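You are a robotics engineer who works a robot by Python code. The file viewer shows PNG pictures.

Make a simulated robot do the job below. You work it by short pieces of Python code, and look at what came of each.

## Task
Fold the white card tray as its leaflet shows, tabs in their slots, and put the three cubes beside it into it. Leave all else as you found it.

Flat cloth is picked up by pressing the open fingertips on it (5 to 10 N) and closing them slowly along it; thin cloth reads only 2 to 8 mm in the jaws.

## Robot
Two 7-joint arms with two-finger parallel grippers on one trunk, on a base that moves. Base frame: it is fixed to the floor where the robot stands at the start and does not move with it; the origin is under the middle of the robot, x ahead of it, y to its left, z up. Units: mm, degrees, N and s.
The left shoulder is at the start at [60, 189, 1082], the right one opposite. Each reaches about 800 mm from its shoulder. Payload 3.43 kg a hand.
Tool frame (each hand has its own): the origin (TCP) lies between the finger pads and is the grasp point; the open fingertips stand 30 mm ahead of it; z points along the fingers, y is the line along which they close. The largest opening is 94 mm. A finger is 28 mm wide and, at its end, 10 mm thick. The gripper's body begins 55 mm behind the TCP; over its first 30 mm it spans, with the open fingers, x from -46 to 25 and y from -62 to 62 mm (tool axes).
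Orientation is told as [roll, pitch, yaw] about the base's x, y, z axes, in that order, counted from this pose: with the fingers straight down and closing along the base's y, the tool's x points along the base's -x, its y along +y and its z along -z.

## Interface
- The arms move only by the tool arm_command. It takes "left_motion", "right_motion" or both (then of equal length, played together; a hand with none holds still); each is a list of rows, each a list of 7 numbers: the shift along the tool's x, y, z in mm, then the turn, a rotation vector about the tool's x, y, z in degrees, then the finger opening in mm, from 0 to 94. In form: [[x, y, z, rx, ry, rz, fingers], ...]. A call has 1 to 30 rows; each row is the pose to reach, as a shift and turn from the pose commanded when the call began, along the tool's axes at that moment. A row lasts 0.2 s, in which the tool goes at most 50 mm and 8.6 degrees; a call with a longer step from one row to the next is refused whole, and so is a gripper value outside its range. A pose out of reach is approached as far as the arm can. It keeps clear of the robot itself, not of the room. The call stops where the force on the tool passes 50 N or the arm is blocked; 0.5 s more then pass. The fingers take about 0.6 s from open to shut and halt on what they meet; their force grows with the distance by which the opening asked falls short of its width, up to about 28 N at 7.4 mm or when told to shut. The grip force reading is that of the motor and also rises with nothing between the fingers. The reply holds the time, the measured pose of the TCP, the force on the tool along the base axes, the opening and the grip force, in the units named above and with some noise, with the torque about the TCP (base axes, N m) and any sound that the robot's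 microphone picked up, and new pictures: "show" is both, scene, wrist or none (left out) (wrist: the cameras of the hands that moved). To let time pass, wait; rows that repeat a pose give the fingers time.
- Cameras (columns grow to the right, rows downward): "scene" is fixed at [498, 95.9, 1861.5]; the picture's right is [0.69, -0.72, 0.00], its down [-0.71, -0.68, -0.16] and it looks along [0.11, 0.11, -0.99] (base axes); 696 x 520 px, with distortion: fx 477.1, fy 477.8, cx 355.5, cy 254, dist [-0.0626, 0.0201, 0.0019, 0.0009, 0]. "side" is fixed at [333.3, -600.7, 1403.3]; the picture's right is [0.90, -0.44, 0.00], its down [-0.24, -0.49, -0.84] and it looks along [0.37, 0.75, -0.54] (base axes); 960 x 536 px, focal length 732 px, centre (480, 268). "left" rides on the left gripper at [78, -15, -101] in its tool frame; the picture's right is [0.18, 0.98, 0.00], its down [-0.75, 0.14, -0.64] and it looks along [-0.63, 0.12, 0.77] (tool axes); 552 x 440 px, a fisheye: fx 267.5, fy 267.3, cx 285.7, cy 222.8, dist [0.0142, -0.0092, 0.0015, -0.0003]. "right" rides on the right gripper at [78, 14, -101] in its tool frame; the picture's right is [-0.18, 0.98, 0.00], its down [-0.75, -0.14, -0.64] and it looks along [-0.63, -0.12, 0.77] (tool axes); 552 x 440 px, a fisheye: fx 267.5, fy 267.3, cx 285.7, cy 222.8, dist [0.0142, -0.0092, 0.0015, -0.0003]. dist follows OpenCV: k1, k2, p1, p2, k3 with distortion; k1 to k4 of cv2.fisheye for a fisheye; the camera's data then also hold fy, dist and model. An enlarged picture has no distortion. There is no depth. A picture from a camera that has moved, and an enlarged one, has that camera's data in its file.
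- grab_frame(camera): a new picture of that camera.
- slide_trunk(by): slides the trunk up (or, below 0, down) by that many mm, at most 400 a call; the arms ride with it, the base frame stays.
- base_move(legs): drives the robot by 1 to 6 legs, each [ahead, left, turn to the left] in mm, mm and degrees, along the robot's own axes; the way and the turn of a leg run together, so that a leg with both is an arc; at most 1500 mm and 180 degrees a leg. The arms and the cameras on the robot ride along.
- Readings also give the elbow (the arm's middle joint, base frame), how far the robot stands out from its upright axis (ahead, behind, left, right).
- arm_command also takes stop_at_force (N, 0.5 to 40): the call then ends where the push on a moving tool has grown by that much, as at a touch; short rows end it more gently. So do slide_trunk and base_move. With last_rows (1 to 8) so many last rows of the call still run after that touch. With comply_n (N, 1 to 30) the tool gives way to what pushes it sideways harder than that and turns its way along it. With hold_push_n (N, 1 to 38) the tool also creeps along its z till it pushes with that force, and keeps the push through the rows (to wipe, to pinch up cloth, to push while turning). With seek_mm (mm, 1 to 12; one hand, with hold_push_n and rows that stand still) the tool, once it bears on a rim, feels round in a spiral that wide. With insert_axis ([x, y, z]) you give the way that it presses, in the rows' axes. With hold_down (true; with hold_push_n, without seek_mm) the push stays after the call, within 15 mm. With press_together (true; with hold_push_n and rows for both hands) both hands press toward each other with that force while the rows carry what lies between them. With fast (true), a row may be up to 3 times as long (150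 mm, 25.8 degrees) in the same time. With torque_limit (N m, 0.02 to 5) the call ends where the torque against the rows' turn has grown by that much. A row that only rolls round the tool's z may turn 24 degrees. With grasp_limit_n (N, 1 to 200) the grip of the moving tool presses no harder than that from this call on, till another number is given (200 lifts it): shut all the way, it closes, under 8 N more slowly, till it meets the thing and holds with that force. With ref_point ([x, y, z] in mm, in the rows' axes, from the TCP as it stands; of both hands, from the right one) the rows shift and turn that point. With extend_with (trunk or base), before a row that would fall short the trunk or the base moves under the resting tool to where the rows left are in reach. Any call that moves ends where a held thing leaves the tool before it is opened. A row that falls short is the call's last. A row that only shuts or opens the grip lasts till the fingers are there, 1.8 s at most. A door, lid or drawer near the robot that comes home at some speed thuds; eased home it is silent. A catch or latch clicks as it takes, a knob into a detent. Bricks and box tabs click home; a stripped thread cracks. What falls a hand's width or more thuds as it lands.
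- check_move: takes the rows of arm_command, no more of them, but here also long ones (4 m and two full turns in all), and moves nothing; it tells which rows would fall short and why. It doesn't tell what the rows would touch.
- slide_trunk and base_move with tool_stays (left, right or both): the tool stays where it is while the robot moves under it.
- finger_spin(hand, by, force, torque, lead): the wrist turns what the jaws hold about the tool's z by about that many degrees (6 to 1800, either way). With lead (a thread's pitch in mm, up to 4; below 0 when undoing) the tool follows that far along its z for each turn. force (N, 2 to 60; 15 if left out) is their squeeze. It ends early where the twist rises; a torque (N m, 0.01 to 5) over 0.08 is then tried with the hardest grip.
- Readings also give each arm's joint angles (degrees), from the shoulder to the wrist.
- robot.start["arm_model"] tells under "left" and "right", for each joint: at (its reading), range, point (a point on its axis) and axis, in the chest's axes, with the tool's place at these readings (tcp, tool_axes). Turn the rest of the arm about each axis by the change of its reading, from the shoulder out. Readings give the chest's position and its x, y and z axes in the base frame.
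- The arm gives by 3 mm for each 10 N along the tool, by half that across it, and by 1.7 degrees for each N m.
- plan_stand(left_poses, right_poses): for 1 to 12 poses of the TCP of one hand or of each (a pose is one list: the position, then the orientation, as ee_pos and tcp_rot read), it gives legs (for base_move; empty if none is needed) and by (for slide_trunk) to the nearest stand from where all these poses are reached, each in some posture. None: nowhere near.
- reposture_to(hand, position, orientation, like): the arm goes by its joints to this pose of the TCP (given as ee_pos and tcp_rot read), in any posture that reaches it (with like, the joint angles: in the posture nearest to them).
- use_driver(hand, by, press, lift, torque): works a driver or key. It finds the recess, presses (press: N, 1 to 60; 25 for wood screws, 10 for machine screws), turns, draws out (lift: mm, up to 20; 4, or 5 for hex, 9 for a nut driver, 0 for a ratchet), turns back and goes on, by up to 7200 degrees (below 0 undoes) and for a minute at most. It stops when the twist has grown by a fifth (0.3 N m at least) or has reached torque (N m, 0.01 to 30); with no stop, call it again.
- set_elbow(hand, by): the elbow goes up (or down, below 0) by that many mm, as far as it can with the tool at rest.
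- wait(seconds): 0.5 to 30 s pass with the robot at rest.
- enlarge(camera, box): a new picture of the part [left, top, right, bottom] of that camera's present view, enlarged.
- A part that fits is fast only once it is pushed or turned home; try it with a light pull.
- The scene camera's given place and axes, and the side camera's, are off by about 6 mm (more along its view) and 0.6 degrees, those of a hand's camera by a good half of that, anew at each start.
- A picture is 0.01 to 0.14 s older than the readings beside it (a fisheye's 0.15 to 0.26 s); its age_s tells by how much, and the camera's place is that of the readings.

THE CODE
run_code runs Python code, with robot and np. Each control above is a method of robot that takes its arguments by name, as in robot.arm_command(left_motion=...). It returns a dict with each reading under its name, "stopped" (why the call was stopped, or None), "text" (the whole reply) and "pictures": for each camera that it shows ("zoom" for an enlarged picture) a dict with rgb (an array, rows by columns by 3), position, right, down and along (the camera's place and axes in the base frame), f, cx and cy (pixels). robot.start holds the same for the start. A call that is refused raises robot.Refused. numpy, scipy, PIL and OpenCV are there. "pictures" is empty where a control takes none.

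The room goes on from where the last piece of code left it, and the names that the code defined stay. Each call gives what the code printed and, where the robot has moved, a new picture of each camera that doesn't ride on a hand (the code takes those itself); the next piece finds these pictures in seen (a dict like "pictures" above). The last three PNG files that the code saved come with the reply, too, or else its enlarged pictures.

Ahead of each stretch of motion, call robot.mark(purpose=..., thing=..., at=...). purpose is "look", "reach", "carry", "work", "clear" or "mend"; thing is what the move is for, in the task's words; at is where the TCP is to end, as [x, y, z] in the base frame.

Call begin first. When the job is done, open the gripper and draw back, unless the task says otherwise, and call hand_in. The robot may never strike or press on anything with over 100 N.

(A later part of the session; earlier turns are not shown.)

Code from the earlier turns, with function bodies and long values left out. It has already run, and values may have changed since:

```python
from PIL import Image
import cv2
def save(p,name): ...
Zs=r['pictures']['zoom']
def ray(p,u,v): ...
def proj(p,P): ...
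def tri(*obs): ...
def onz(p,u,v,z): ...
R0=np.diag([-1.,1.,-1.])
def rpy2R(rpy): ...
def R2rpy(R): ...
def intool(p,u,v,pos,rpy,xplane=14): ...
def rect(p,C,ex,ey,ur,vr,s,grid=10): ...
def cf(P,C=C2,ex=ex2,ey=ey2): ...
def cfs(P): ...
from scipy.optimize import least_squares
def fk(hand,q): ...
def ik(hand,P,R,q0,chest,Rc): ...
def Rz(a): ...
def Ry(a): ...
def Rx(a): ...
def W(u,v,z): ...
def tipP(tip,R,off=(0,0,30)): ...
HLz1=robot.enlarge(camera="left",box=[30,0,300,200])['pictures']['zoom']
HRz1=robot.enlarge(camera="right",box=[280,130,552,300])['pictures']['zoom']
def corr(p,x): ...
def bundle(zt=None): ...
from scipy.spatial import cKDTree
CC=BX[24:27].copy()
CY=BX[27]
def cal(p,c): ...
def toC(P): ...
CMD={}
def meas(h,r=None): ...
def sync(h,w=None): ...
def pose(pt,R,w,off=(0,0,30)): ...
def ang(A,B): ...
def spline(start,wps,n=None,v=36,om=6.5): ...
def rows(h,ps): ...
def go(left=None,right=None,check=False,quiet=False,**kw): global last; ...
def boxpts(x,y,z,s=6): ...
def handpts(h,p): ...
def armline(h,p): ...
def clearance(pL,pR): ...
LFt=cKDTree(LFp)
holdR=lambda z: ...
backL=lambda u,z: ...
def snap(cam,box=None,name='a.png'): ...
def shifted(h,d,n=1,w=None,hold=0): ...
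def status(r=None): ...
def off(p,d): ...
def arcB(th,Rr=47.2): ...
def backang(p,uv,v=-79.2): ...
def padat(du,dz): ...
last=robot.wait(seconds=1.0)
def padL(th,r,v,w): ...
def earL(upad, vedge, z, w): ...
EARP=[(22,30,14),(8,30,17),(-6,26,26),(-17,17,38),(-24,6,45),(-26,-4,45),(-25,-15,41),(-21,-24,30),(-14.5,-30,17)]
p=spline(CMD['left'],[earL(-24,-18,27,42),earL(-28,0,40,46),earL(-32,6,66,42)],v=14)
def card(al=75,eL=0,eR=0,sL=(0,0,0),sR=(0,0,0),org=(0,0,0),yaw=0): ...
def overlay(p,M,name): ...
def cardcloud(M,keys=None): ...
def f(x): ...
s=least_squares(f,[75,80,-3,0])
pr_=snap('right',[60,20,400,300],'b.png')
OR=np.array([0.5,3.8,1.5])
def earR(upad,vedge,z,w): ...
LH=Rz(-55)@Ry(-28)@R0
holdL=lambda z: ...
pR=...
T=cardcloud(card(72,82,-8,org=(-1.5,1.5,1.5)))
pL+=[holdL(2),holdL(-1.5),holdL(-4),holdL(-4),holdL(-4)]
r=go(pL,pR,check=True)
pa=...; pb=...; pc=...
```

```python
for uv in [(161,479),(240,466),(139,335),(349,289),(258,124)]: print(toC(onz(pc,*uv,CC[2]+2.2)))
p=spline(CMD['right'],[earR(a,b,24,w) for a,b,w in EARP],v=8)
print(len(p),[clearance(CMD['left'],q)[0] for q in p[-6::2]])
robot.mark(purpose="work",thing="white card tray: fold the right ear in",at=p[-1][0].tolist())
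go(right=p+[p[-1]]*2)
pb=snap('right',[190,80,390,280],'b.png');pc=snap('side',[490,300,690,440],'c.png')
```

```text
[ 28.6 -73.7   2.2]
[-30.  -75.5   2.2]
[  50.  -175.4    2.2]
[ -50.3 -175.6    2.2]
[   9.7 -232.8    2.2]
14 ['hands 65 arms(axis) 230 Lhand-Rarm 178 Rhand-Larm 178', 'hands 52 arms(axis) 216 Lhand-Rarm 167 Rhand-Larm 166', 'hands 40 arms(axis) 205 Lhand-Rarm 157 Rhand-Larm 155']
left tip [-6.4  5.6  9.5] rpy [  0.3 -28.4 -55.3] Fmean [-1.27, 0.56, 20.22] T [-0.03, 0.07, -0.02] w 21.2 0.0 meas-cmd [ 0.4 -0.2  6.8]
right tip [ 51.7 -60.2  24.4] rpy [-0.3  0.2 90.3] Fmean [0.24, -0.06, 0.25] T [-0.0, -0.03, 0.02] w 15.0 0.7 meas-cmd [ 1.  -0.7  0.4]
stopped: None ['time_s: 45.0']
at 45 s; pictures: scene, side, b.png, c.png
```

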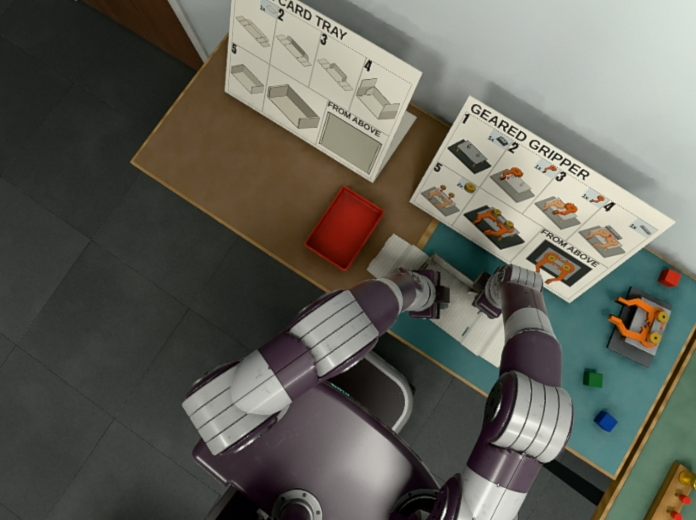

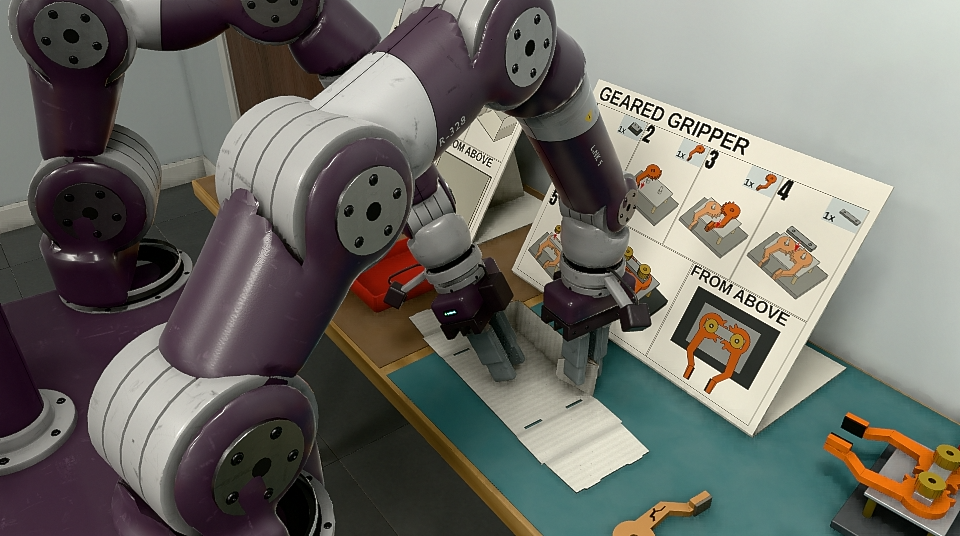

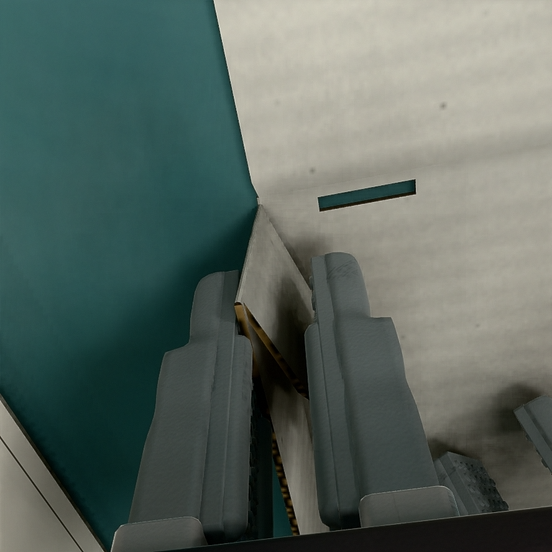

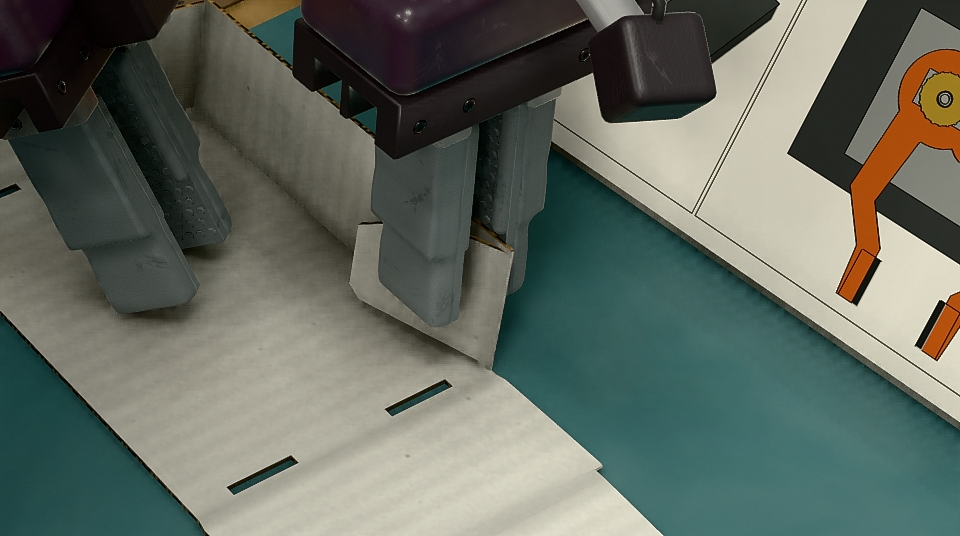

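```python
OR=np.array([-0.3,2.8,1.5])
RS=Rx(2.6)@R0;wS=46
sideR=lambda v,z,w=wS,R=RS: pose((OR[0],v,z),R,w,(0,-w/2,30))   # outer finger's pad corner
p=spline(CMD['right'],[earR(-24,-18,27,42),earR(-28,0,40,46),earR(-34,10,62,46)],v=14)[:-1]
robot.mark(purpose="clear",thing="white card tray: right ear",at=p[-1][0].tolist())
go(right=p,quiet=True)
p=spline(CMD['right'],[pose((22,-128,62),Rz(55)@R0,46),pose((4,-152,36),Rz(12)@Rx(2)@R0,46),sideR(-180.5,6)],v=25,om=7)
p+=[sideR(-180.3,3),sideR(-180,0.6)]+[sideR(-180,0.3)]*2
T=cardcloud(card(72,82,80,org=OR),['earR','back']);print([round(T.query(handpts('right',a))[0].min()) for a in p])
robot.mark(purpose="reach",thing="white card tray: edge of the right side",at=p[-1][0].tolist())
go(right=p)
pa=snap('right',None,'a.png');overlay(pa,card(72,82,80,org=OR),'a.png');pb=snap('right',[195,135,305,245],'b.png');pc=snap('side',[490,340,720,500],'c.png')
```

```text
[13, 16, 18, 21, 23, 25, 26, 25, 25, 26, 28, 31, 32, 33, 34, 34, 34, 34, 34]
left tip [-6.3  5.6  9.5] rpy [  0.4 -28.3 -55.2] F [-0.99, 1.92, 18.5] T [-0.02, 0.04, 0.01] w 21.2 0.1 meas-cmd [ 0.4 -0.2  6.8]
right tip [  -0.9 -158.1    2.7] rpy [ 2.5 -0.3  0.2] F [-0.11, -0.09, 1.4] T [-0.05, 0.05, 0.0] w 46.9 0.1 meas-cmd [-0.8 -1.1  1.4]
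stopped: None ['time_s: 50.5']
at 51 s; pictures: scene, side, a.png, b.png, c.png
```

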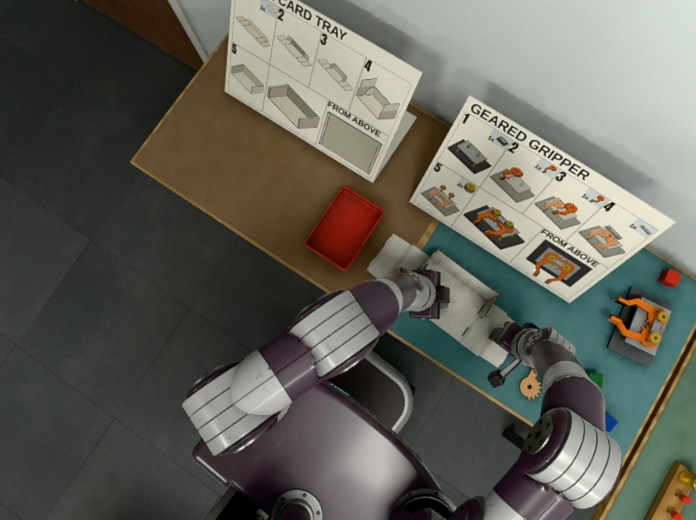

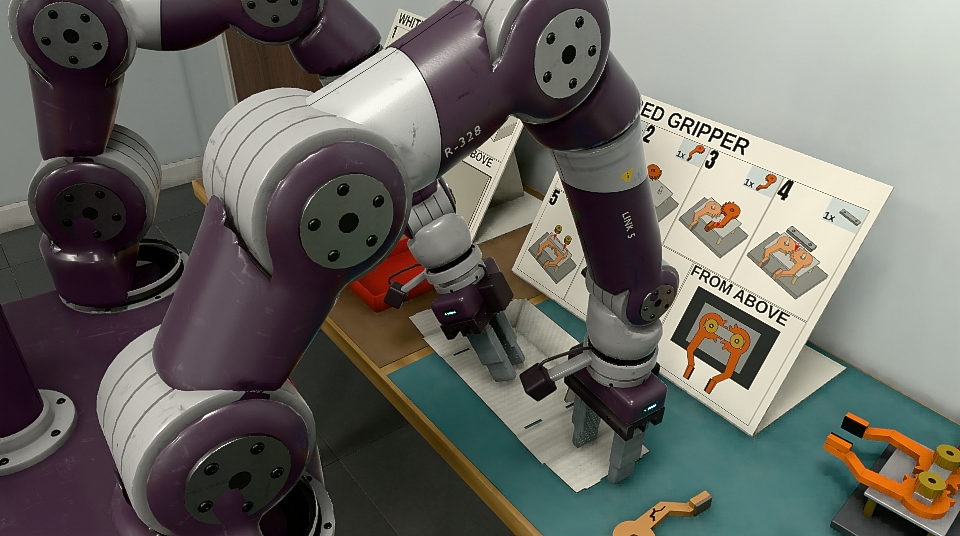

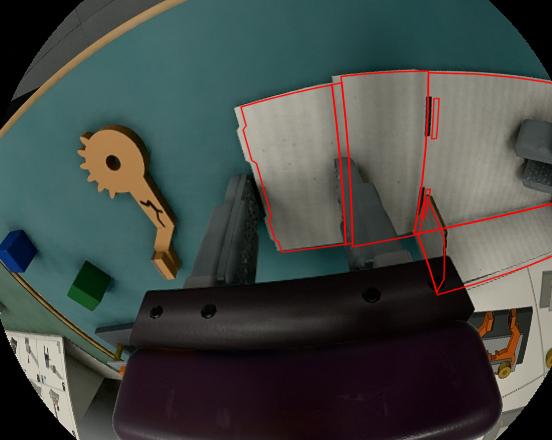

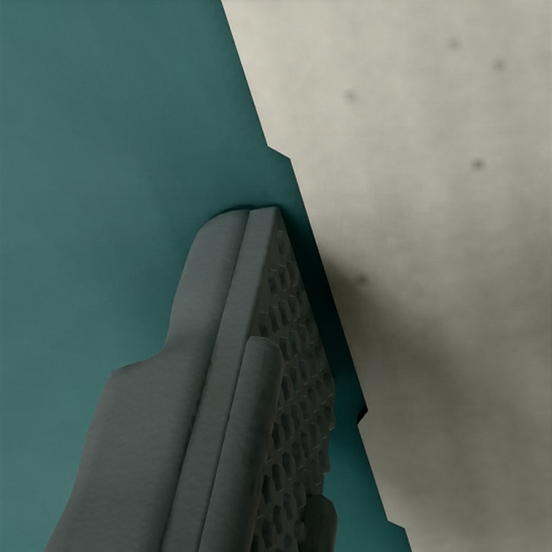

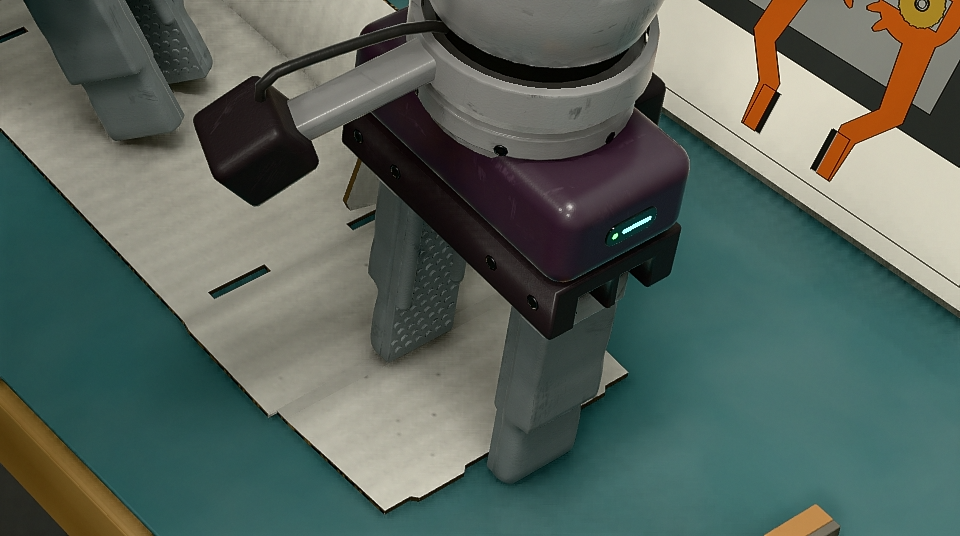

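```python
S0=CMD['right']
robot.mark(purpose="work",thing="white card tray: fold the right side up",at=off(S0,(8,0,12))[0].tolist())
p=[off(S0,(0,2.2,-0.5)),off(S0,(0,4.4,-0.9)),off(S0,(0,6.0,-1.0))];p+=[p[-1]]*2
go(right=p)
pa=snap('right',[195,135,305,245],'a.png')
F=Rz(-CY)@np.array(last['right_mean force'])
if -12<F[1]<-4.5:
    p=[off(S0,(0,6.2,2)),off(S0,(0,6.6,5.5)),off(S0,(0,7.2,9))];p+=[p[-1]]*2
    go(right=p)
pb=snap('right',[195,135,305,245],'b.png');pc=snap('side',[510,410,670,500],'c.png')
```

```text
left tip [-6.3  5.5  9.4] rpy [  0.7 -28.2 -55.5] Fmean [0.33, 4.13, 19.28] T [0.06, 0.06, 0.0] w 21.2 0.0 meas-cmd [ 0.3 -0.4  6.8]
right tip [   0.5 -154.6    1.5] rpy [2.  0.1 0.2] Fmean [-1.69, -9.16, 4.11] T [-0.44, 0.06, -0.03] w 46.4 4.7 meas-cmd [ 0.9 -3.2  1.2]
stopped: None ['time_s: 51.7']
left tip [-6.4  5.6  9.4] rpy [  0.5 -28.1 -55.3] Fmean [0.5, 4.35, 19.46] T [0.03, 0.07, 0.0] w 21.2 0.1 meas-cmd [ 0.4 -0.3  6.8]
right tip [  -0.9 -153.3   10.2] rpy [2.2 0.1 0.4] Fmean [-1.07, -10.9, 1.58] T [-0.37, 0.03, -0.05] w 46.9 6.0 meas-cmd [-0.5 -3.3 -0.1]
stopped: None ['time_s: 52.7']
at 53 s; pictures: scene, side, a.png, b.png, c.png
```

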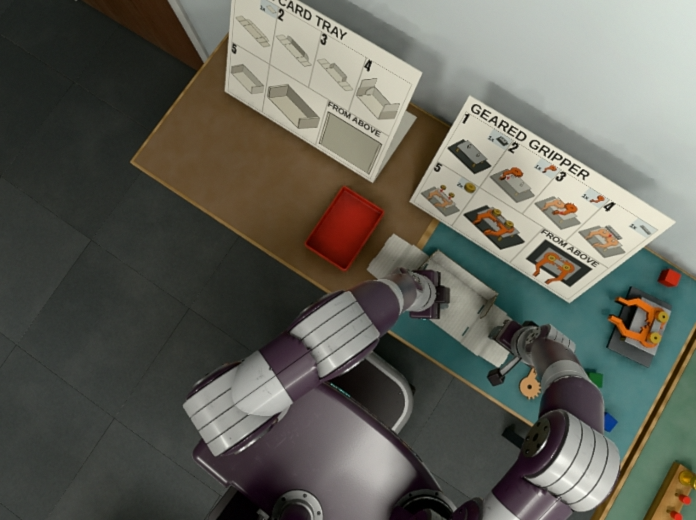

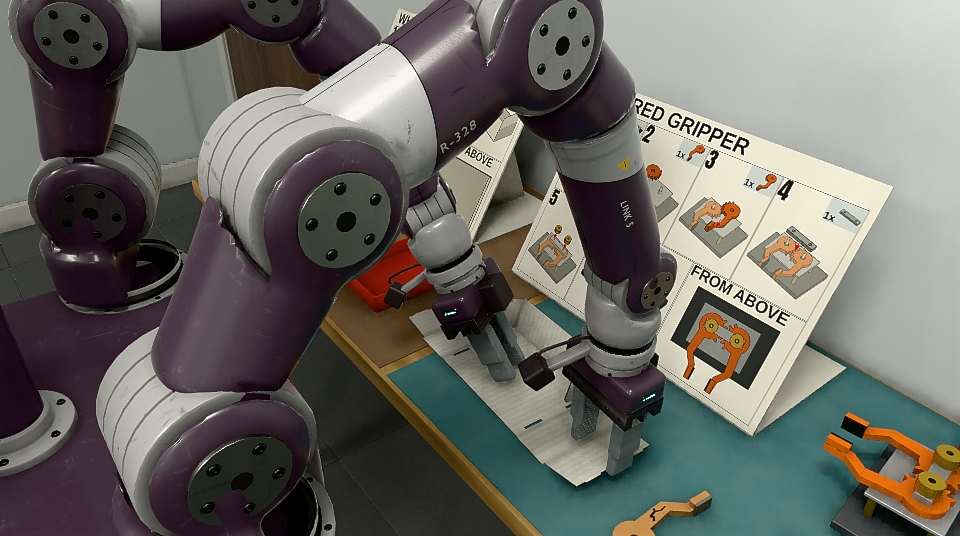

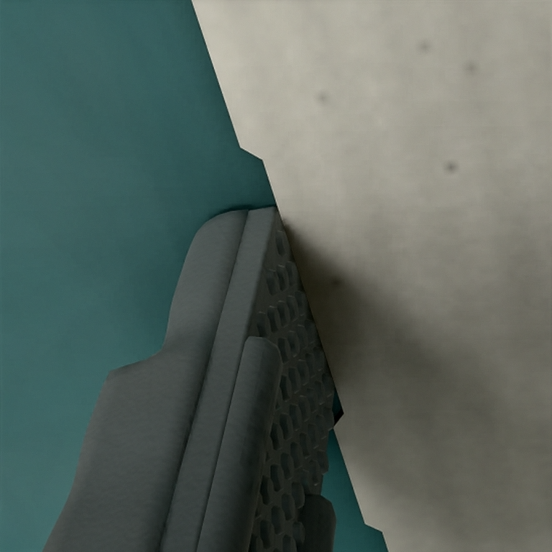

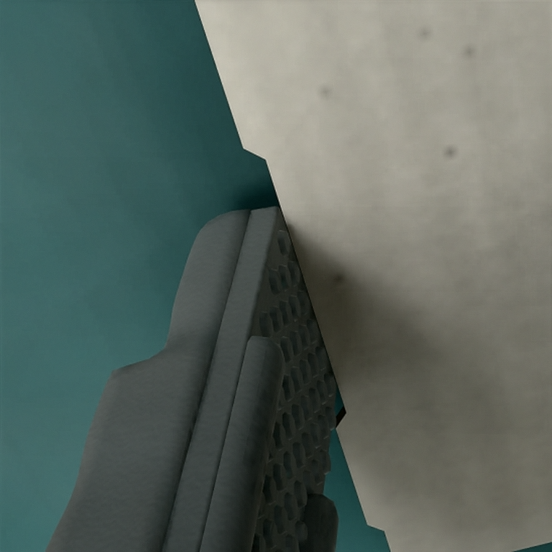

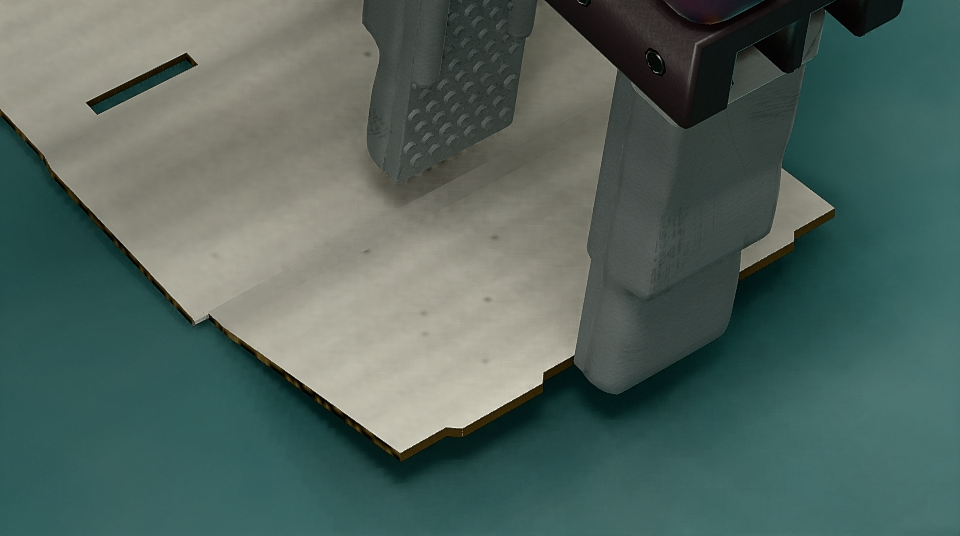

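```python
FV=-131.0
def flapR(th,r): return sideR(FV-r*np.cos(np.radians(th)),1.5+r*np.sin(np.radians(th)))
p=[flapR(t,r) for t,r in [(15,42.8),(21,43),(28,43),(35,42.8),(42,42.3),(48,41.6),(53,41),(57,40.3),(58,40),(58,40),(58,40)]]
robot.mark(purpose="work",thing="white card tray: fold the right side up",at=p[-1][0].tolist())
go(right=p,stop_at_force=9)
pb=snap('right',[195,60,405,270],'b.png');pc=snap('side',[490,380,690,500],'c.png')
```

```text
left tip [-6.3  5.6  9.5] rpy [  0.4 -28.4 -55.3] Fmean [-1.23, 1.75, 19.67] T [-0.03, 0.11, 0.0] w 21.2 0.0 meas-cmd [ 0.4 -0.2  6.8]
right tip [  -0.3 -129.8   37. ] rpy [ 2.6 -0.1  0.4] Fmean [-0.36, -0.13, 0.07] T [0.01, 0.01, -0.01] w 44.4 0.1 meas-cmd [-0.1 -0.6  0.6]
stopped: None ['time_s: 55.1']
at 55 s; pictures: scene, side, b.png, c.png
```

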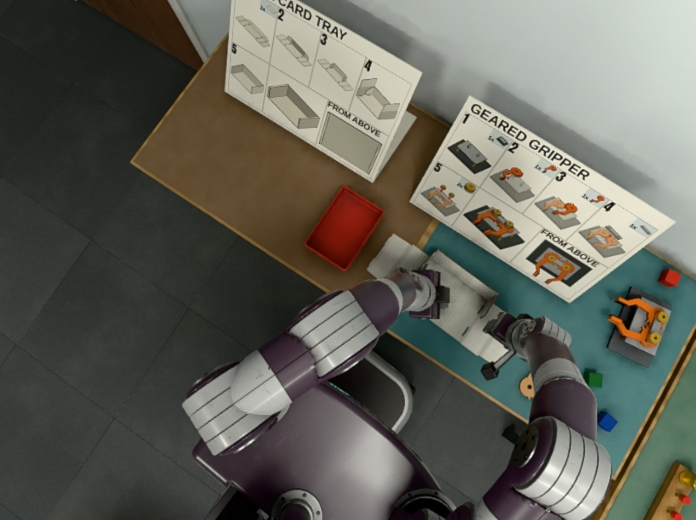

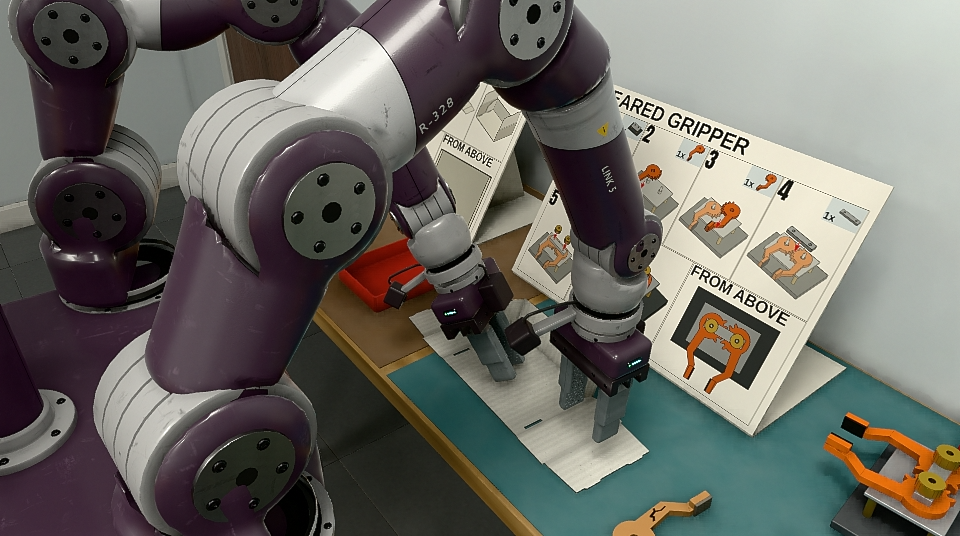

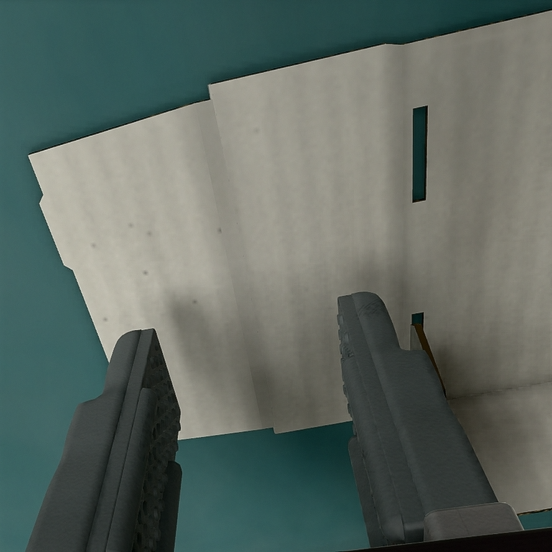

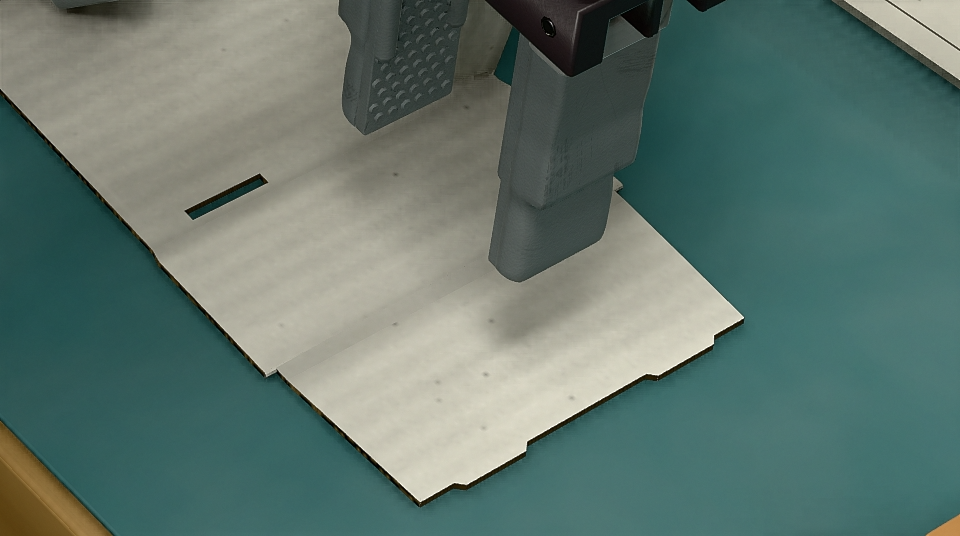

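```python
def cornR(v,z,pitch,yaw): return pose((OR[0]+14,v,z),Rz(yaw)@Rx(2.6)@Ry(pitch)@R0,wS,(-14,-wS/2,30))   # rear corner of the outer pad
p=spline(CMD['right'],[cornR(-178,12,0,1),cornR(-181.5,1.5,0,1)],v=11)
p+=[cornR(-179,-0.2,0,1),cornR(-176.5,-0.6,0,1),cornR(-174.6,-0.7,0,1),cornR(-174.6,-0.7,0,1)]
robot.mark(purpose="mend",thing="white card tray: edge of the right side",at=p[-1][0].tolist())
go(right=p)
p=[cornR(-174.5,2.5,0,1),cornR(-174.2,6,-1,1),cornR(-173.8,9,-5,1),cornR(-173.4,11,-9,1),cornR(-173.1,12,-12,1)];p+=[p[-1]]*2
robot.mark(purpose="work",thing="white card tray: fold the right side up",at=p[-1][0].tolist())
go(right=p)
pb=snap('right',[195,135,305,245],'b.png');pc=snap('side',[510,410,670,500],'c.png')
```

```text
left tip [-6.3  5.7  9.4] rpy [  0.6 -28.  -55.3] F [-0.34, 4.06, 20.1] T [0.03, 0.04, -0.05] w 21.2 0.2 meas-cmd [ 0.4 -0.3  6.8]
right tip [  -1.  -155.     2.1] rpy [2.2 0.  0.9] F [-1.11, -6.21, 4.3] T [-0.33, -0.0, -0.02] w 45.9 3.4 meas-cmd [-0.3 -2.9  1.8]
stopped: None ['time_s: 57.2']
left tip [-6.3  5.7  9.4] rpy [  0.6 -28.  -55.3] Fmean [-0.02, 3.54, 19.43] T [0.04, 0.07, 0.01] w 21.2 0.1 meas-cmd [ 0.4 -0.3  6.8]
right tip [  -1.1 -154.5    9.5] rpy [  2.1 -12.4   0.8] Fmean [0.64, -9.57, 0.89] T [-0.33, 0.06, 0.06] w 46.5 4.1 meas-cmd [-0.9 -4.  -0.7]
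stopped: None ['time_s: 58.7']
at 59 s; pictures: scene, side, b.png, c.png
```

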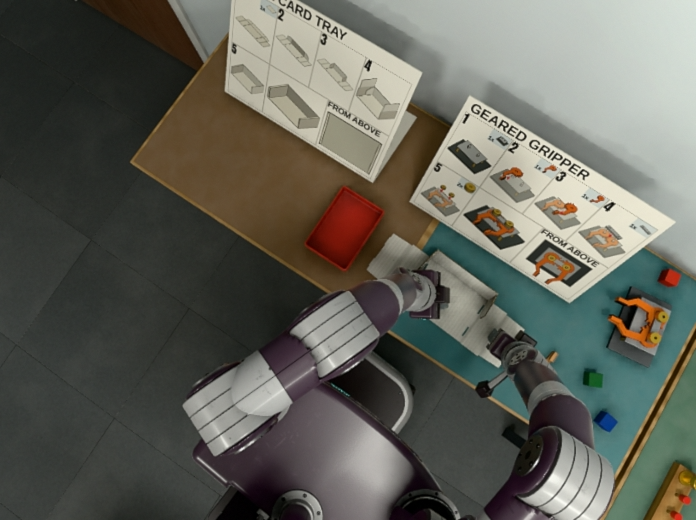

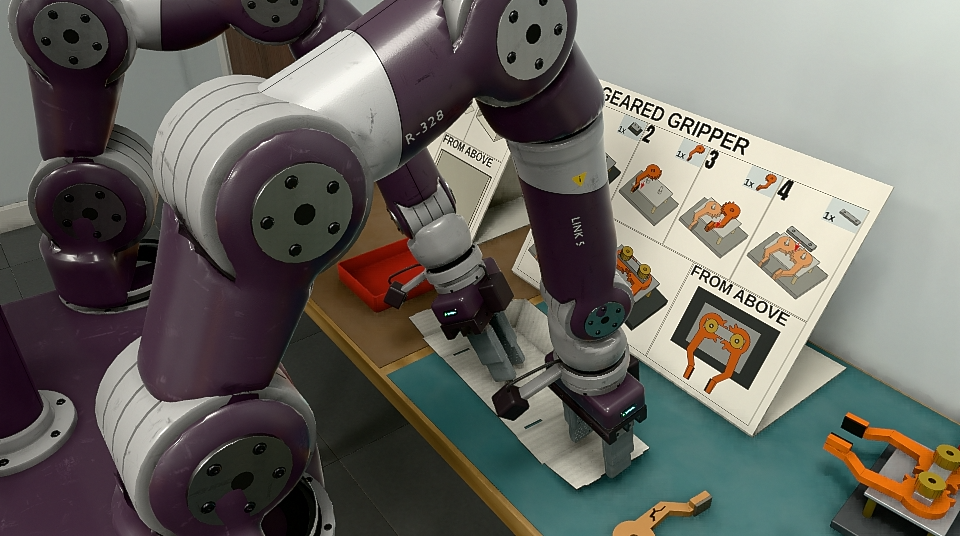

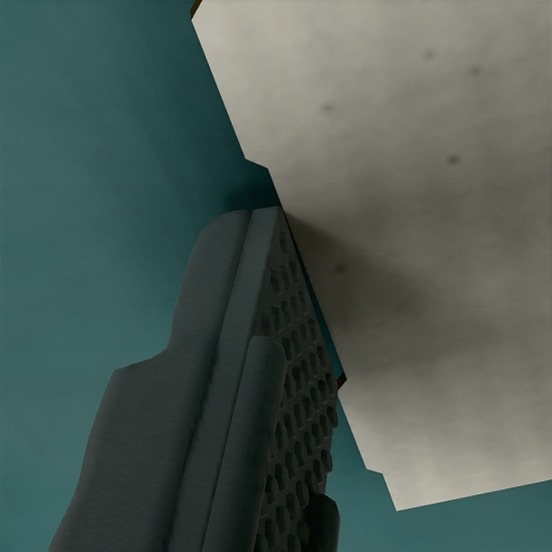

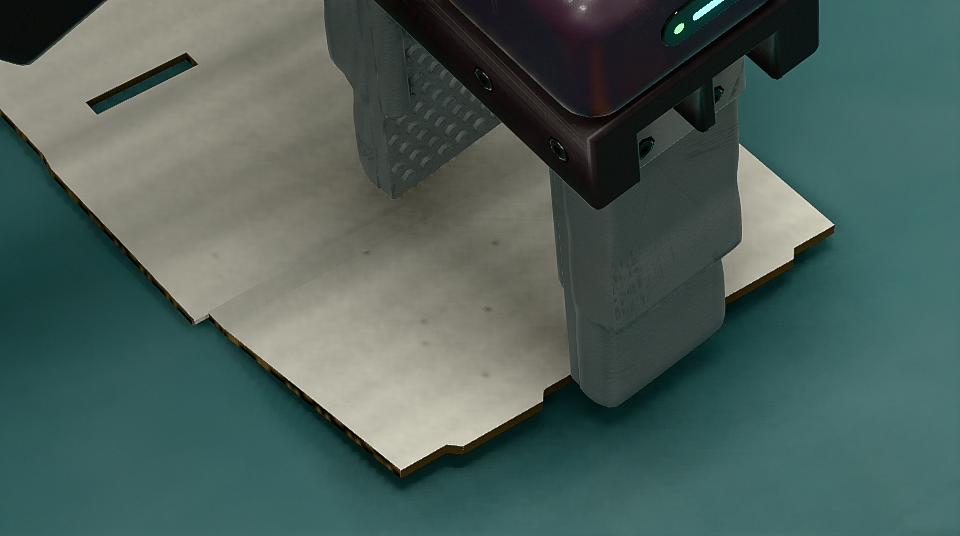

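```python
def flapfit(p,uv,idx=-1):
    th=np.arange(-2,120,0.1);e=[np.linalg.norm(proj(p,card(sR=(0,t/2,t/2),org=OS)['flapR'][idx])[0]-np.array(uv)) for t in th];i=np.argmin(e);return th[i],e[i]
OS=toC(onz(pc,142,84,CC[2]))-np.array([-29.7,-76.75,0]);print(OS)
print(flapfit(pc,(401,470)),flapfit(pc,(401,453)),flapfit(pc,(834,226),2),flapfit(pc,(835,209),2))
pa=snap('right',[225,155,275,205],'a.png');pb=snap('side',[585,455,635,485],'b.png');pd=snap('left',[110,170,230,280],'c.png')
```

```text
[-0.4 -1.2  0. ]
(np.float64(6.000000000000007), np.float64(5.7386067656989095)) (np.float64(10.50000000000001), np.float64(6.113982782844736)) (np.float64(7.200000000000008), np.float64(6.346402986688436)) (np.float64(11.800000000000011), np.float64(7.092420448376644))
at 59 s; pictures: a.png, b.png, c.png
```

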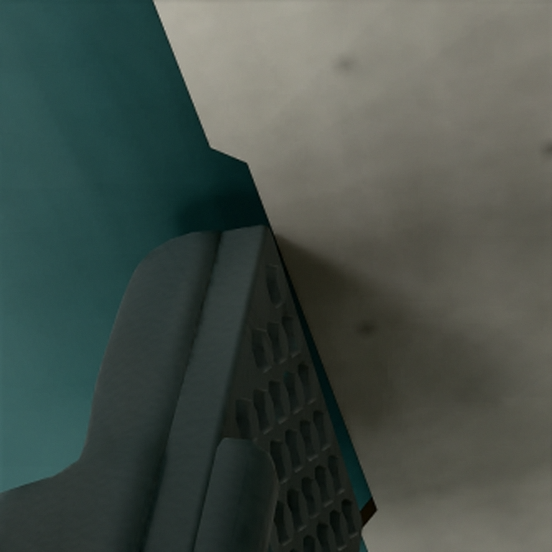

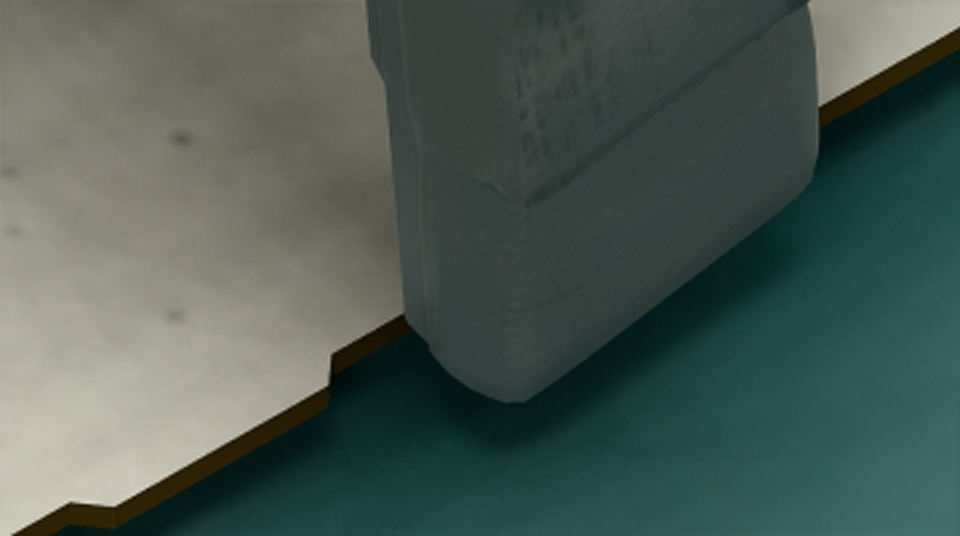

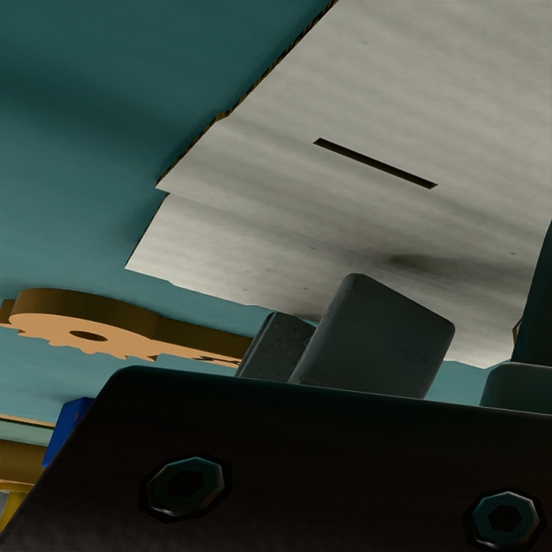

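```python
def cornF(v,z,pitch,yaw): return pose((OR[0]-13.4,v,z),Rz(yaw)@Rx(2.6)@Ry(pitch)@R0,wS,(14,-wS/2,30))   # front corner of the outer pad
P,R,_=CMD['right'];print(toC(P+R@[14,-wS/2,30]))
p=[cornF(-174.0,4,-10,-3),cornF(-174.4,1,-5,-5),cornF(-174.6,-1.6,-1,-5),cornF(-174.6,-1.6,-0.5,-5),cornF(-174.6,-1.6,-0.5,-5)]
robot.mark(purpose="mend",thing="white card tray: edge of the right side",at=p[-1][0].tolist())
go(right=p)
pa=snap('side',[585,455,635,485],'a.png')
p=[cornF(-174.6,2.5,0,-5),cornF(-174.4,6,1,-5),cornF(-174,9,5,-5),cornF(-173.7,11,9,-5),cornF(-173.4,12,12,-5)];p+=[p[-1]]*2
robot.mark(purpose="work",thing="white card tray: fold the right side up",at=p[-1][0].tolist())
go(right=p)
pb=snap('right',[195,135,305,245],'b.png');pc=snap('side',[585,450,645,485],'c.png')
```

```text
[ -13.7 -173.3    6.2]
left tip [-6.3  5.8  9.4] rpy [  0.6 -28.  -55.3] F [-0.35, 2.25, 18.9] T [0.0, 0.04, -0.01] w 21.2 0.1 meas-cmd [ 0.4 -0.2  6.8]
right tip [   1.3 -156.5    1.9] rpy [ 2.3 -0.7 -4.7] F [-0.72, -6.36, 6.9] T [-0.43, 0.13, 0.04] w 46.2 3.5 meas-cmd [-1.  -3.4  2.4]
stopped: None ['time_s: 59.8']
left tip [-6.3  5.9  9.4] rpy [  0.5 -28.1 -55.2] Fmean [-1.02, 2.3, 19.6] T [-0.05, 0.07, 0.03] w 21.2 0.0 meas-cmd [ 0.4 -0.1  6.8]
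right tip [   2.1 -150.9   11.2] rpy [ 2.5 11.6 -4.5] Fmean [-0.14, -2.62, 0.51] T [0.01, 0.01, -0.02] w 44.8 0.0 meas-cmd [-0.   0.8  1.1]
stopped: None ['time_s: 61.5']
at 61 s; pictures: scene, side, a.png, b.png, c.png
```

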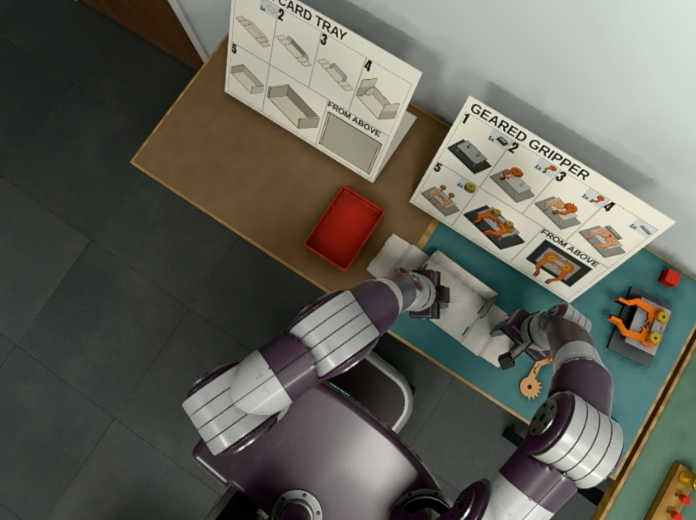

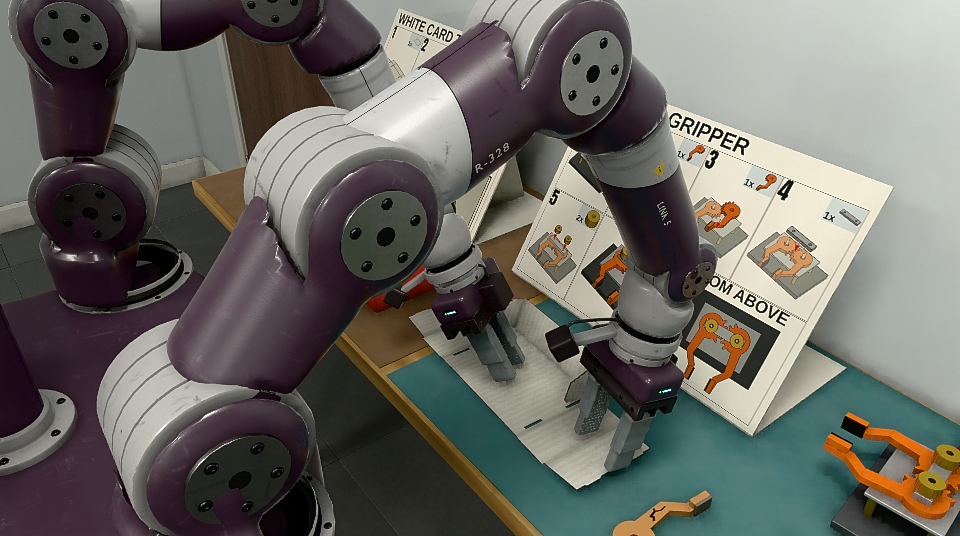

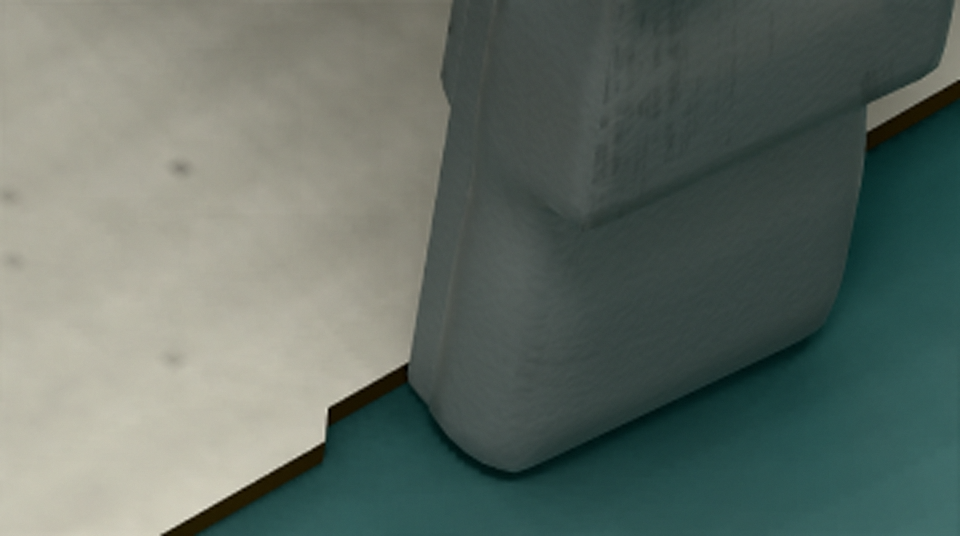

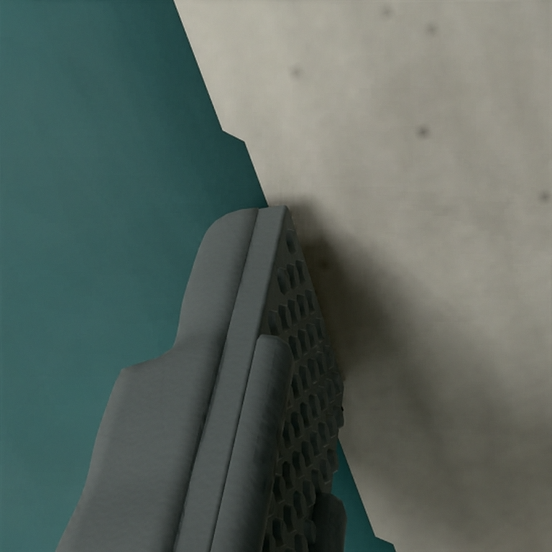

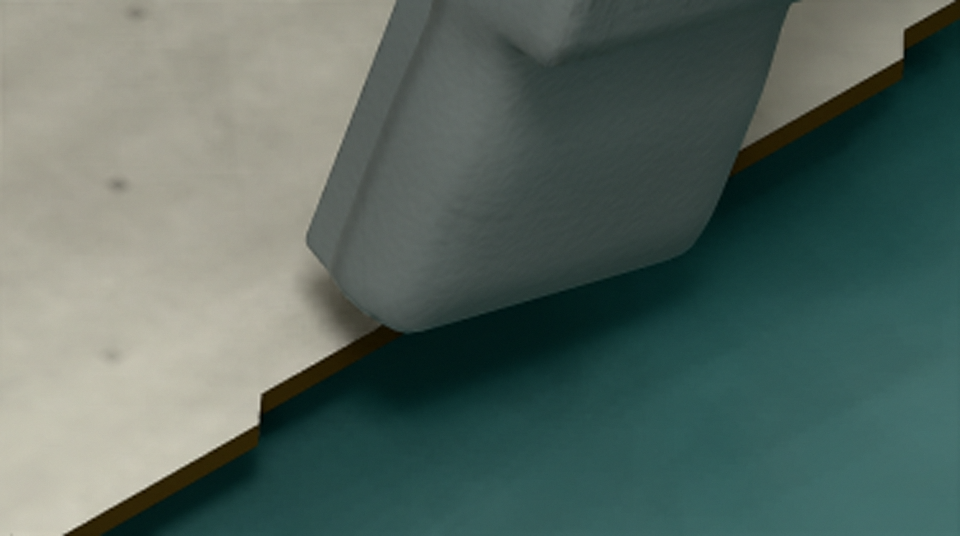

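```python
def onv(p,u,v,vv):
    o,d=ray(p,u,v);o=toC(o);d=Rz(-CY)@d;return o+d*(vv-o[1])/d[1]
def onu(p,u,v,uu):
    o,d=ray(p,u,v);o=toC(o);d=Rz(-CY)@d;return o+d*(uu-o[0])/d[0]
a=toC(onz(pa,329,409,CC[2]));print('tab root flat',a,'pad corner',onv(pa,409,380,a[1]),'bottom',onv(pa,329,428,a[1]))
print('tab root now',onv(pc,262,394,a[1]+0.6),'pad corner',onv(pc,307,241,a[1]+3.5),onu(pc,307,241,onv(pa,409,380,a[1])[0]))
P,R=meas('right');print(toC(P+R@[14,-22.4,30]),toC(P+R@[-14,-22.4,30]))
pe=snap('right',[240,190,280,230],'a.png');pd=snap('left',[150,200,220,260],'b.png');pf=snap('scene',[490,325,540,370],'c.png')
```

```text
tab root flat [ -17.8 -180.3    0. ] pad corner [ -10.7 -180.3   -1.6] bottom [ -17.6 -180.3   -2. ]
tab root now [ -17.5 -179.7    4. ] pad corner [ -12.1 -176.8   13.1] [ -10.7 -175.5   11.1]
[ -13.5 -172.1   13.1] [  13.9 -174.2    7.5]
at 61 s; pictures: a.png, b.png, c.png
```

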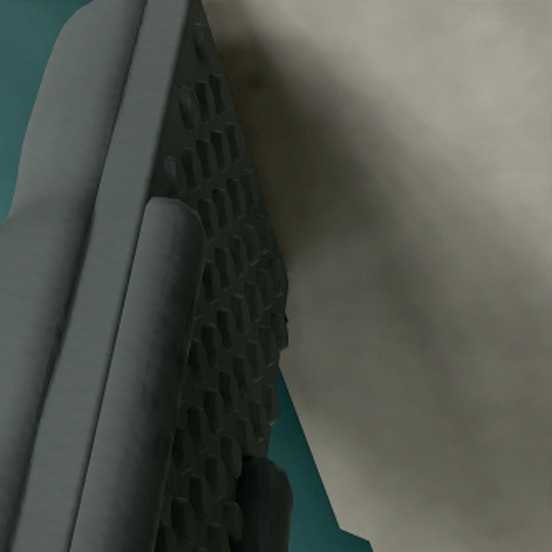

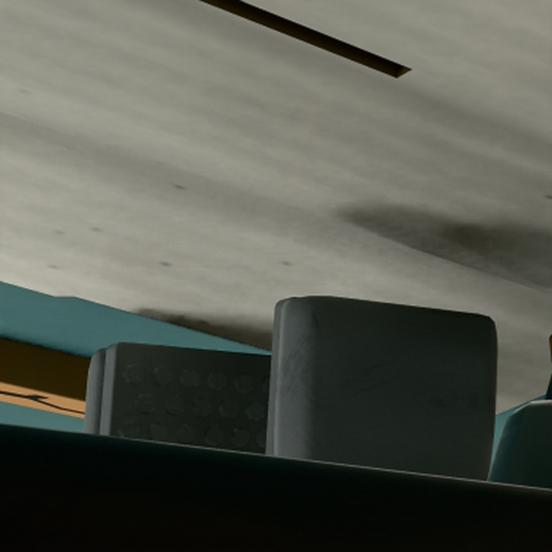

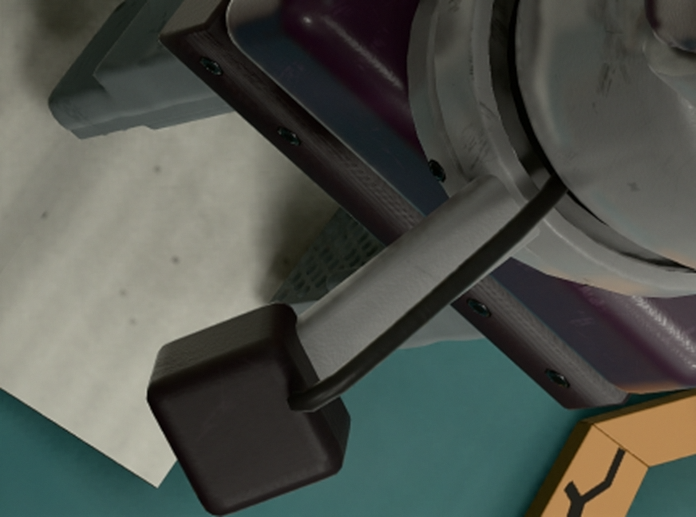

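```python
zt=CC[2]-2
for n,p,uvs in [('L1',cal(HLz1,'left'),[(0,43),(275,94),(551,145)]),('R1',cal(HRz1,'right'),[(0,156),(275,85),(551,12)]),('scene',cal(Zs,'scene'),[(0,286),(180,401),(362,516)])]:
    print(n,[toC(onz(p,*uv,zt))[:2] for uv in uvs])
pa=snap('right',[60,0,400,110],'a.png');pb=snap('left',[40,30,240,260],'b.png');pc=snap('scene',[340,280,540,420],'c.png')
```

```text
L1 [array([-114.3, -181.6]), array([-126.7,  -19. ]), array([-141.1,  168.8])]
R1 [array([-129.1, -174. ]), array([-139.2,    2.3]), array([-148. ,  140.6])]
scene [array([-145.1,  164.5]), array([-132.9,   23.8]), array([-120.3, -114.9])]
at 61 s; pictures: a.png, b.png, c.png
```

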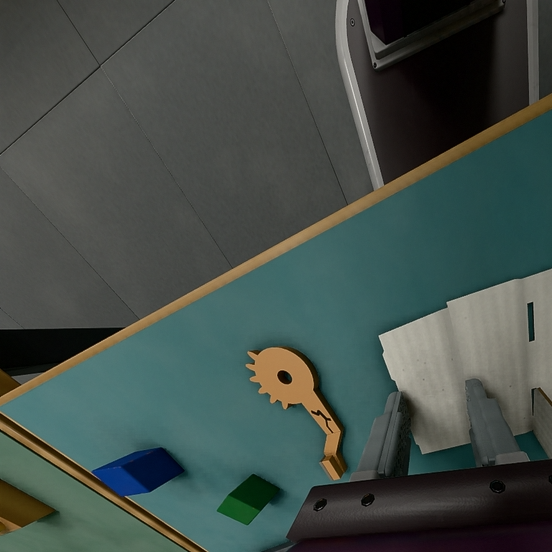

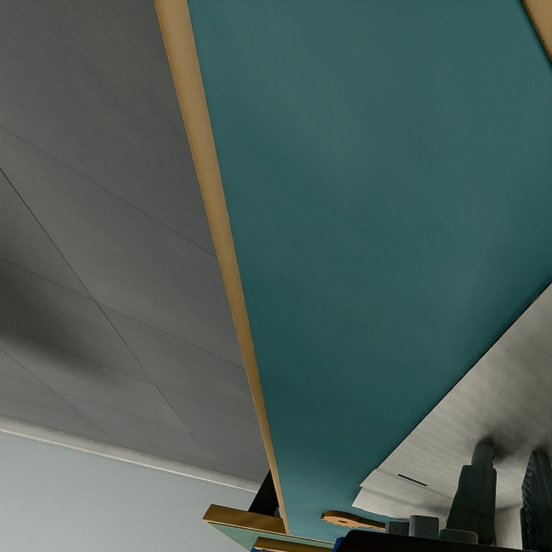

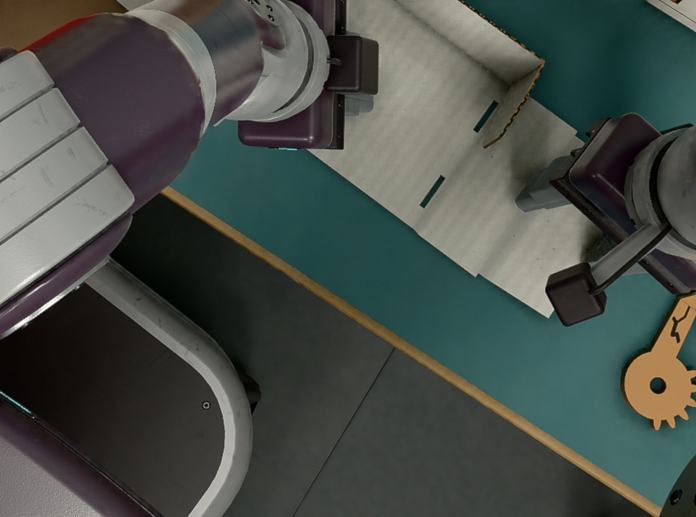

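```python
print([toC(onz(pa,*uv,CC[2]))[:2] for uv in [(0,396),(275,245),(551,94)]],[toC(onz(pb,*uv,CC[2]))[:2] for uv in [(153,0),(214,260),(270,470)]])
HL_0=CMD['left']
def slid(p,s,dz=0):
    Rr_=Rz(4.4*s);c=toC(p[0]);c=Rr_@c+s*np.array([-90.8,-7,0])+[0,0,dz]
    return (W(*c),Rr_@p[1],p[2])
pR=spline(CMD['right'],[cornF(-181,12,11,-4),off(cornF(-192,13,8,-1),(-22,0,0))],v=10)
pL=[HL_0,slid(HL_0,0,2)]+[slid(HL_0,s,3.2) for s in (0.02,0.08,0.16,0.25)]
go([slid(HL_0,s) for s in (0.3,0.6,1)],[slid(pose((-56,-183,z),RS,wS,(0,-wS/2,30)),s) for s,z in ((0,12),(0.5,12),(1,-8))],check=True)
robot.mark(purpose="carry",thing="white card tray: slide it to the table's edge",at=slid(HL_0,1)[0].tolist())
go(pL,pR)
pc=snap('side',[440,340,700,500],'c.png');overlay(pc,card(72,82,86,org=np.array([-22.7,-1.75,0])+OS,yaw=1.1),'c.png')
```

```text
[array([ -91.4, -484.7]), array([-112.2, -218.3]), array([-124.1,  -64.2])] [array([-134. ,   51.8]), array([-131.8,    8.8]), array([-118.1, -166.6])]
3 rows: every row is in reach
left tip [-27.9   4.3   9. ] rpy [  0.3 -28.3 -54.2] F [3.24, 1.04, 8.3] T [-0.02, -0.09, 0.04] w 20.9 0.0 meas-cmd [1.7 0.4 3.1]
right tip [ -21.5 -169.6   12.8] rpy [ 2.5  7.6 -0.5] F [-0.28, 0.23, -0.1] T [0.0, -0.05, 0.0] w 44.8 0.1 meas-cmd [-0.3 -0.4  0.7]
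stopped: None ['time_s: 63.0']
at 63 s; pictures: scene, side, c.png
```

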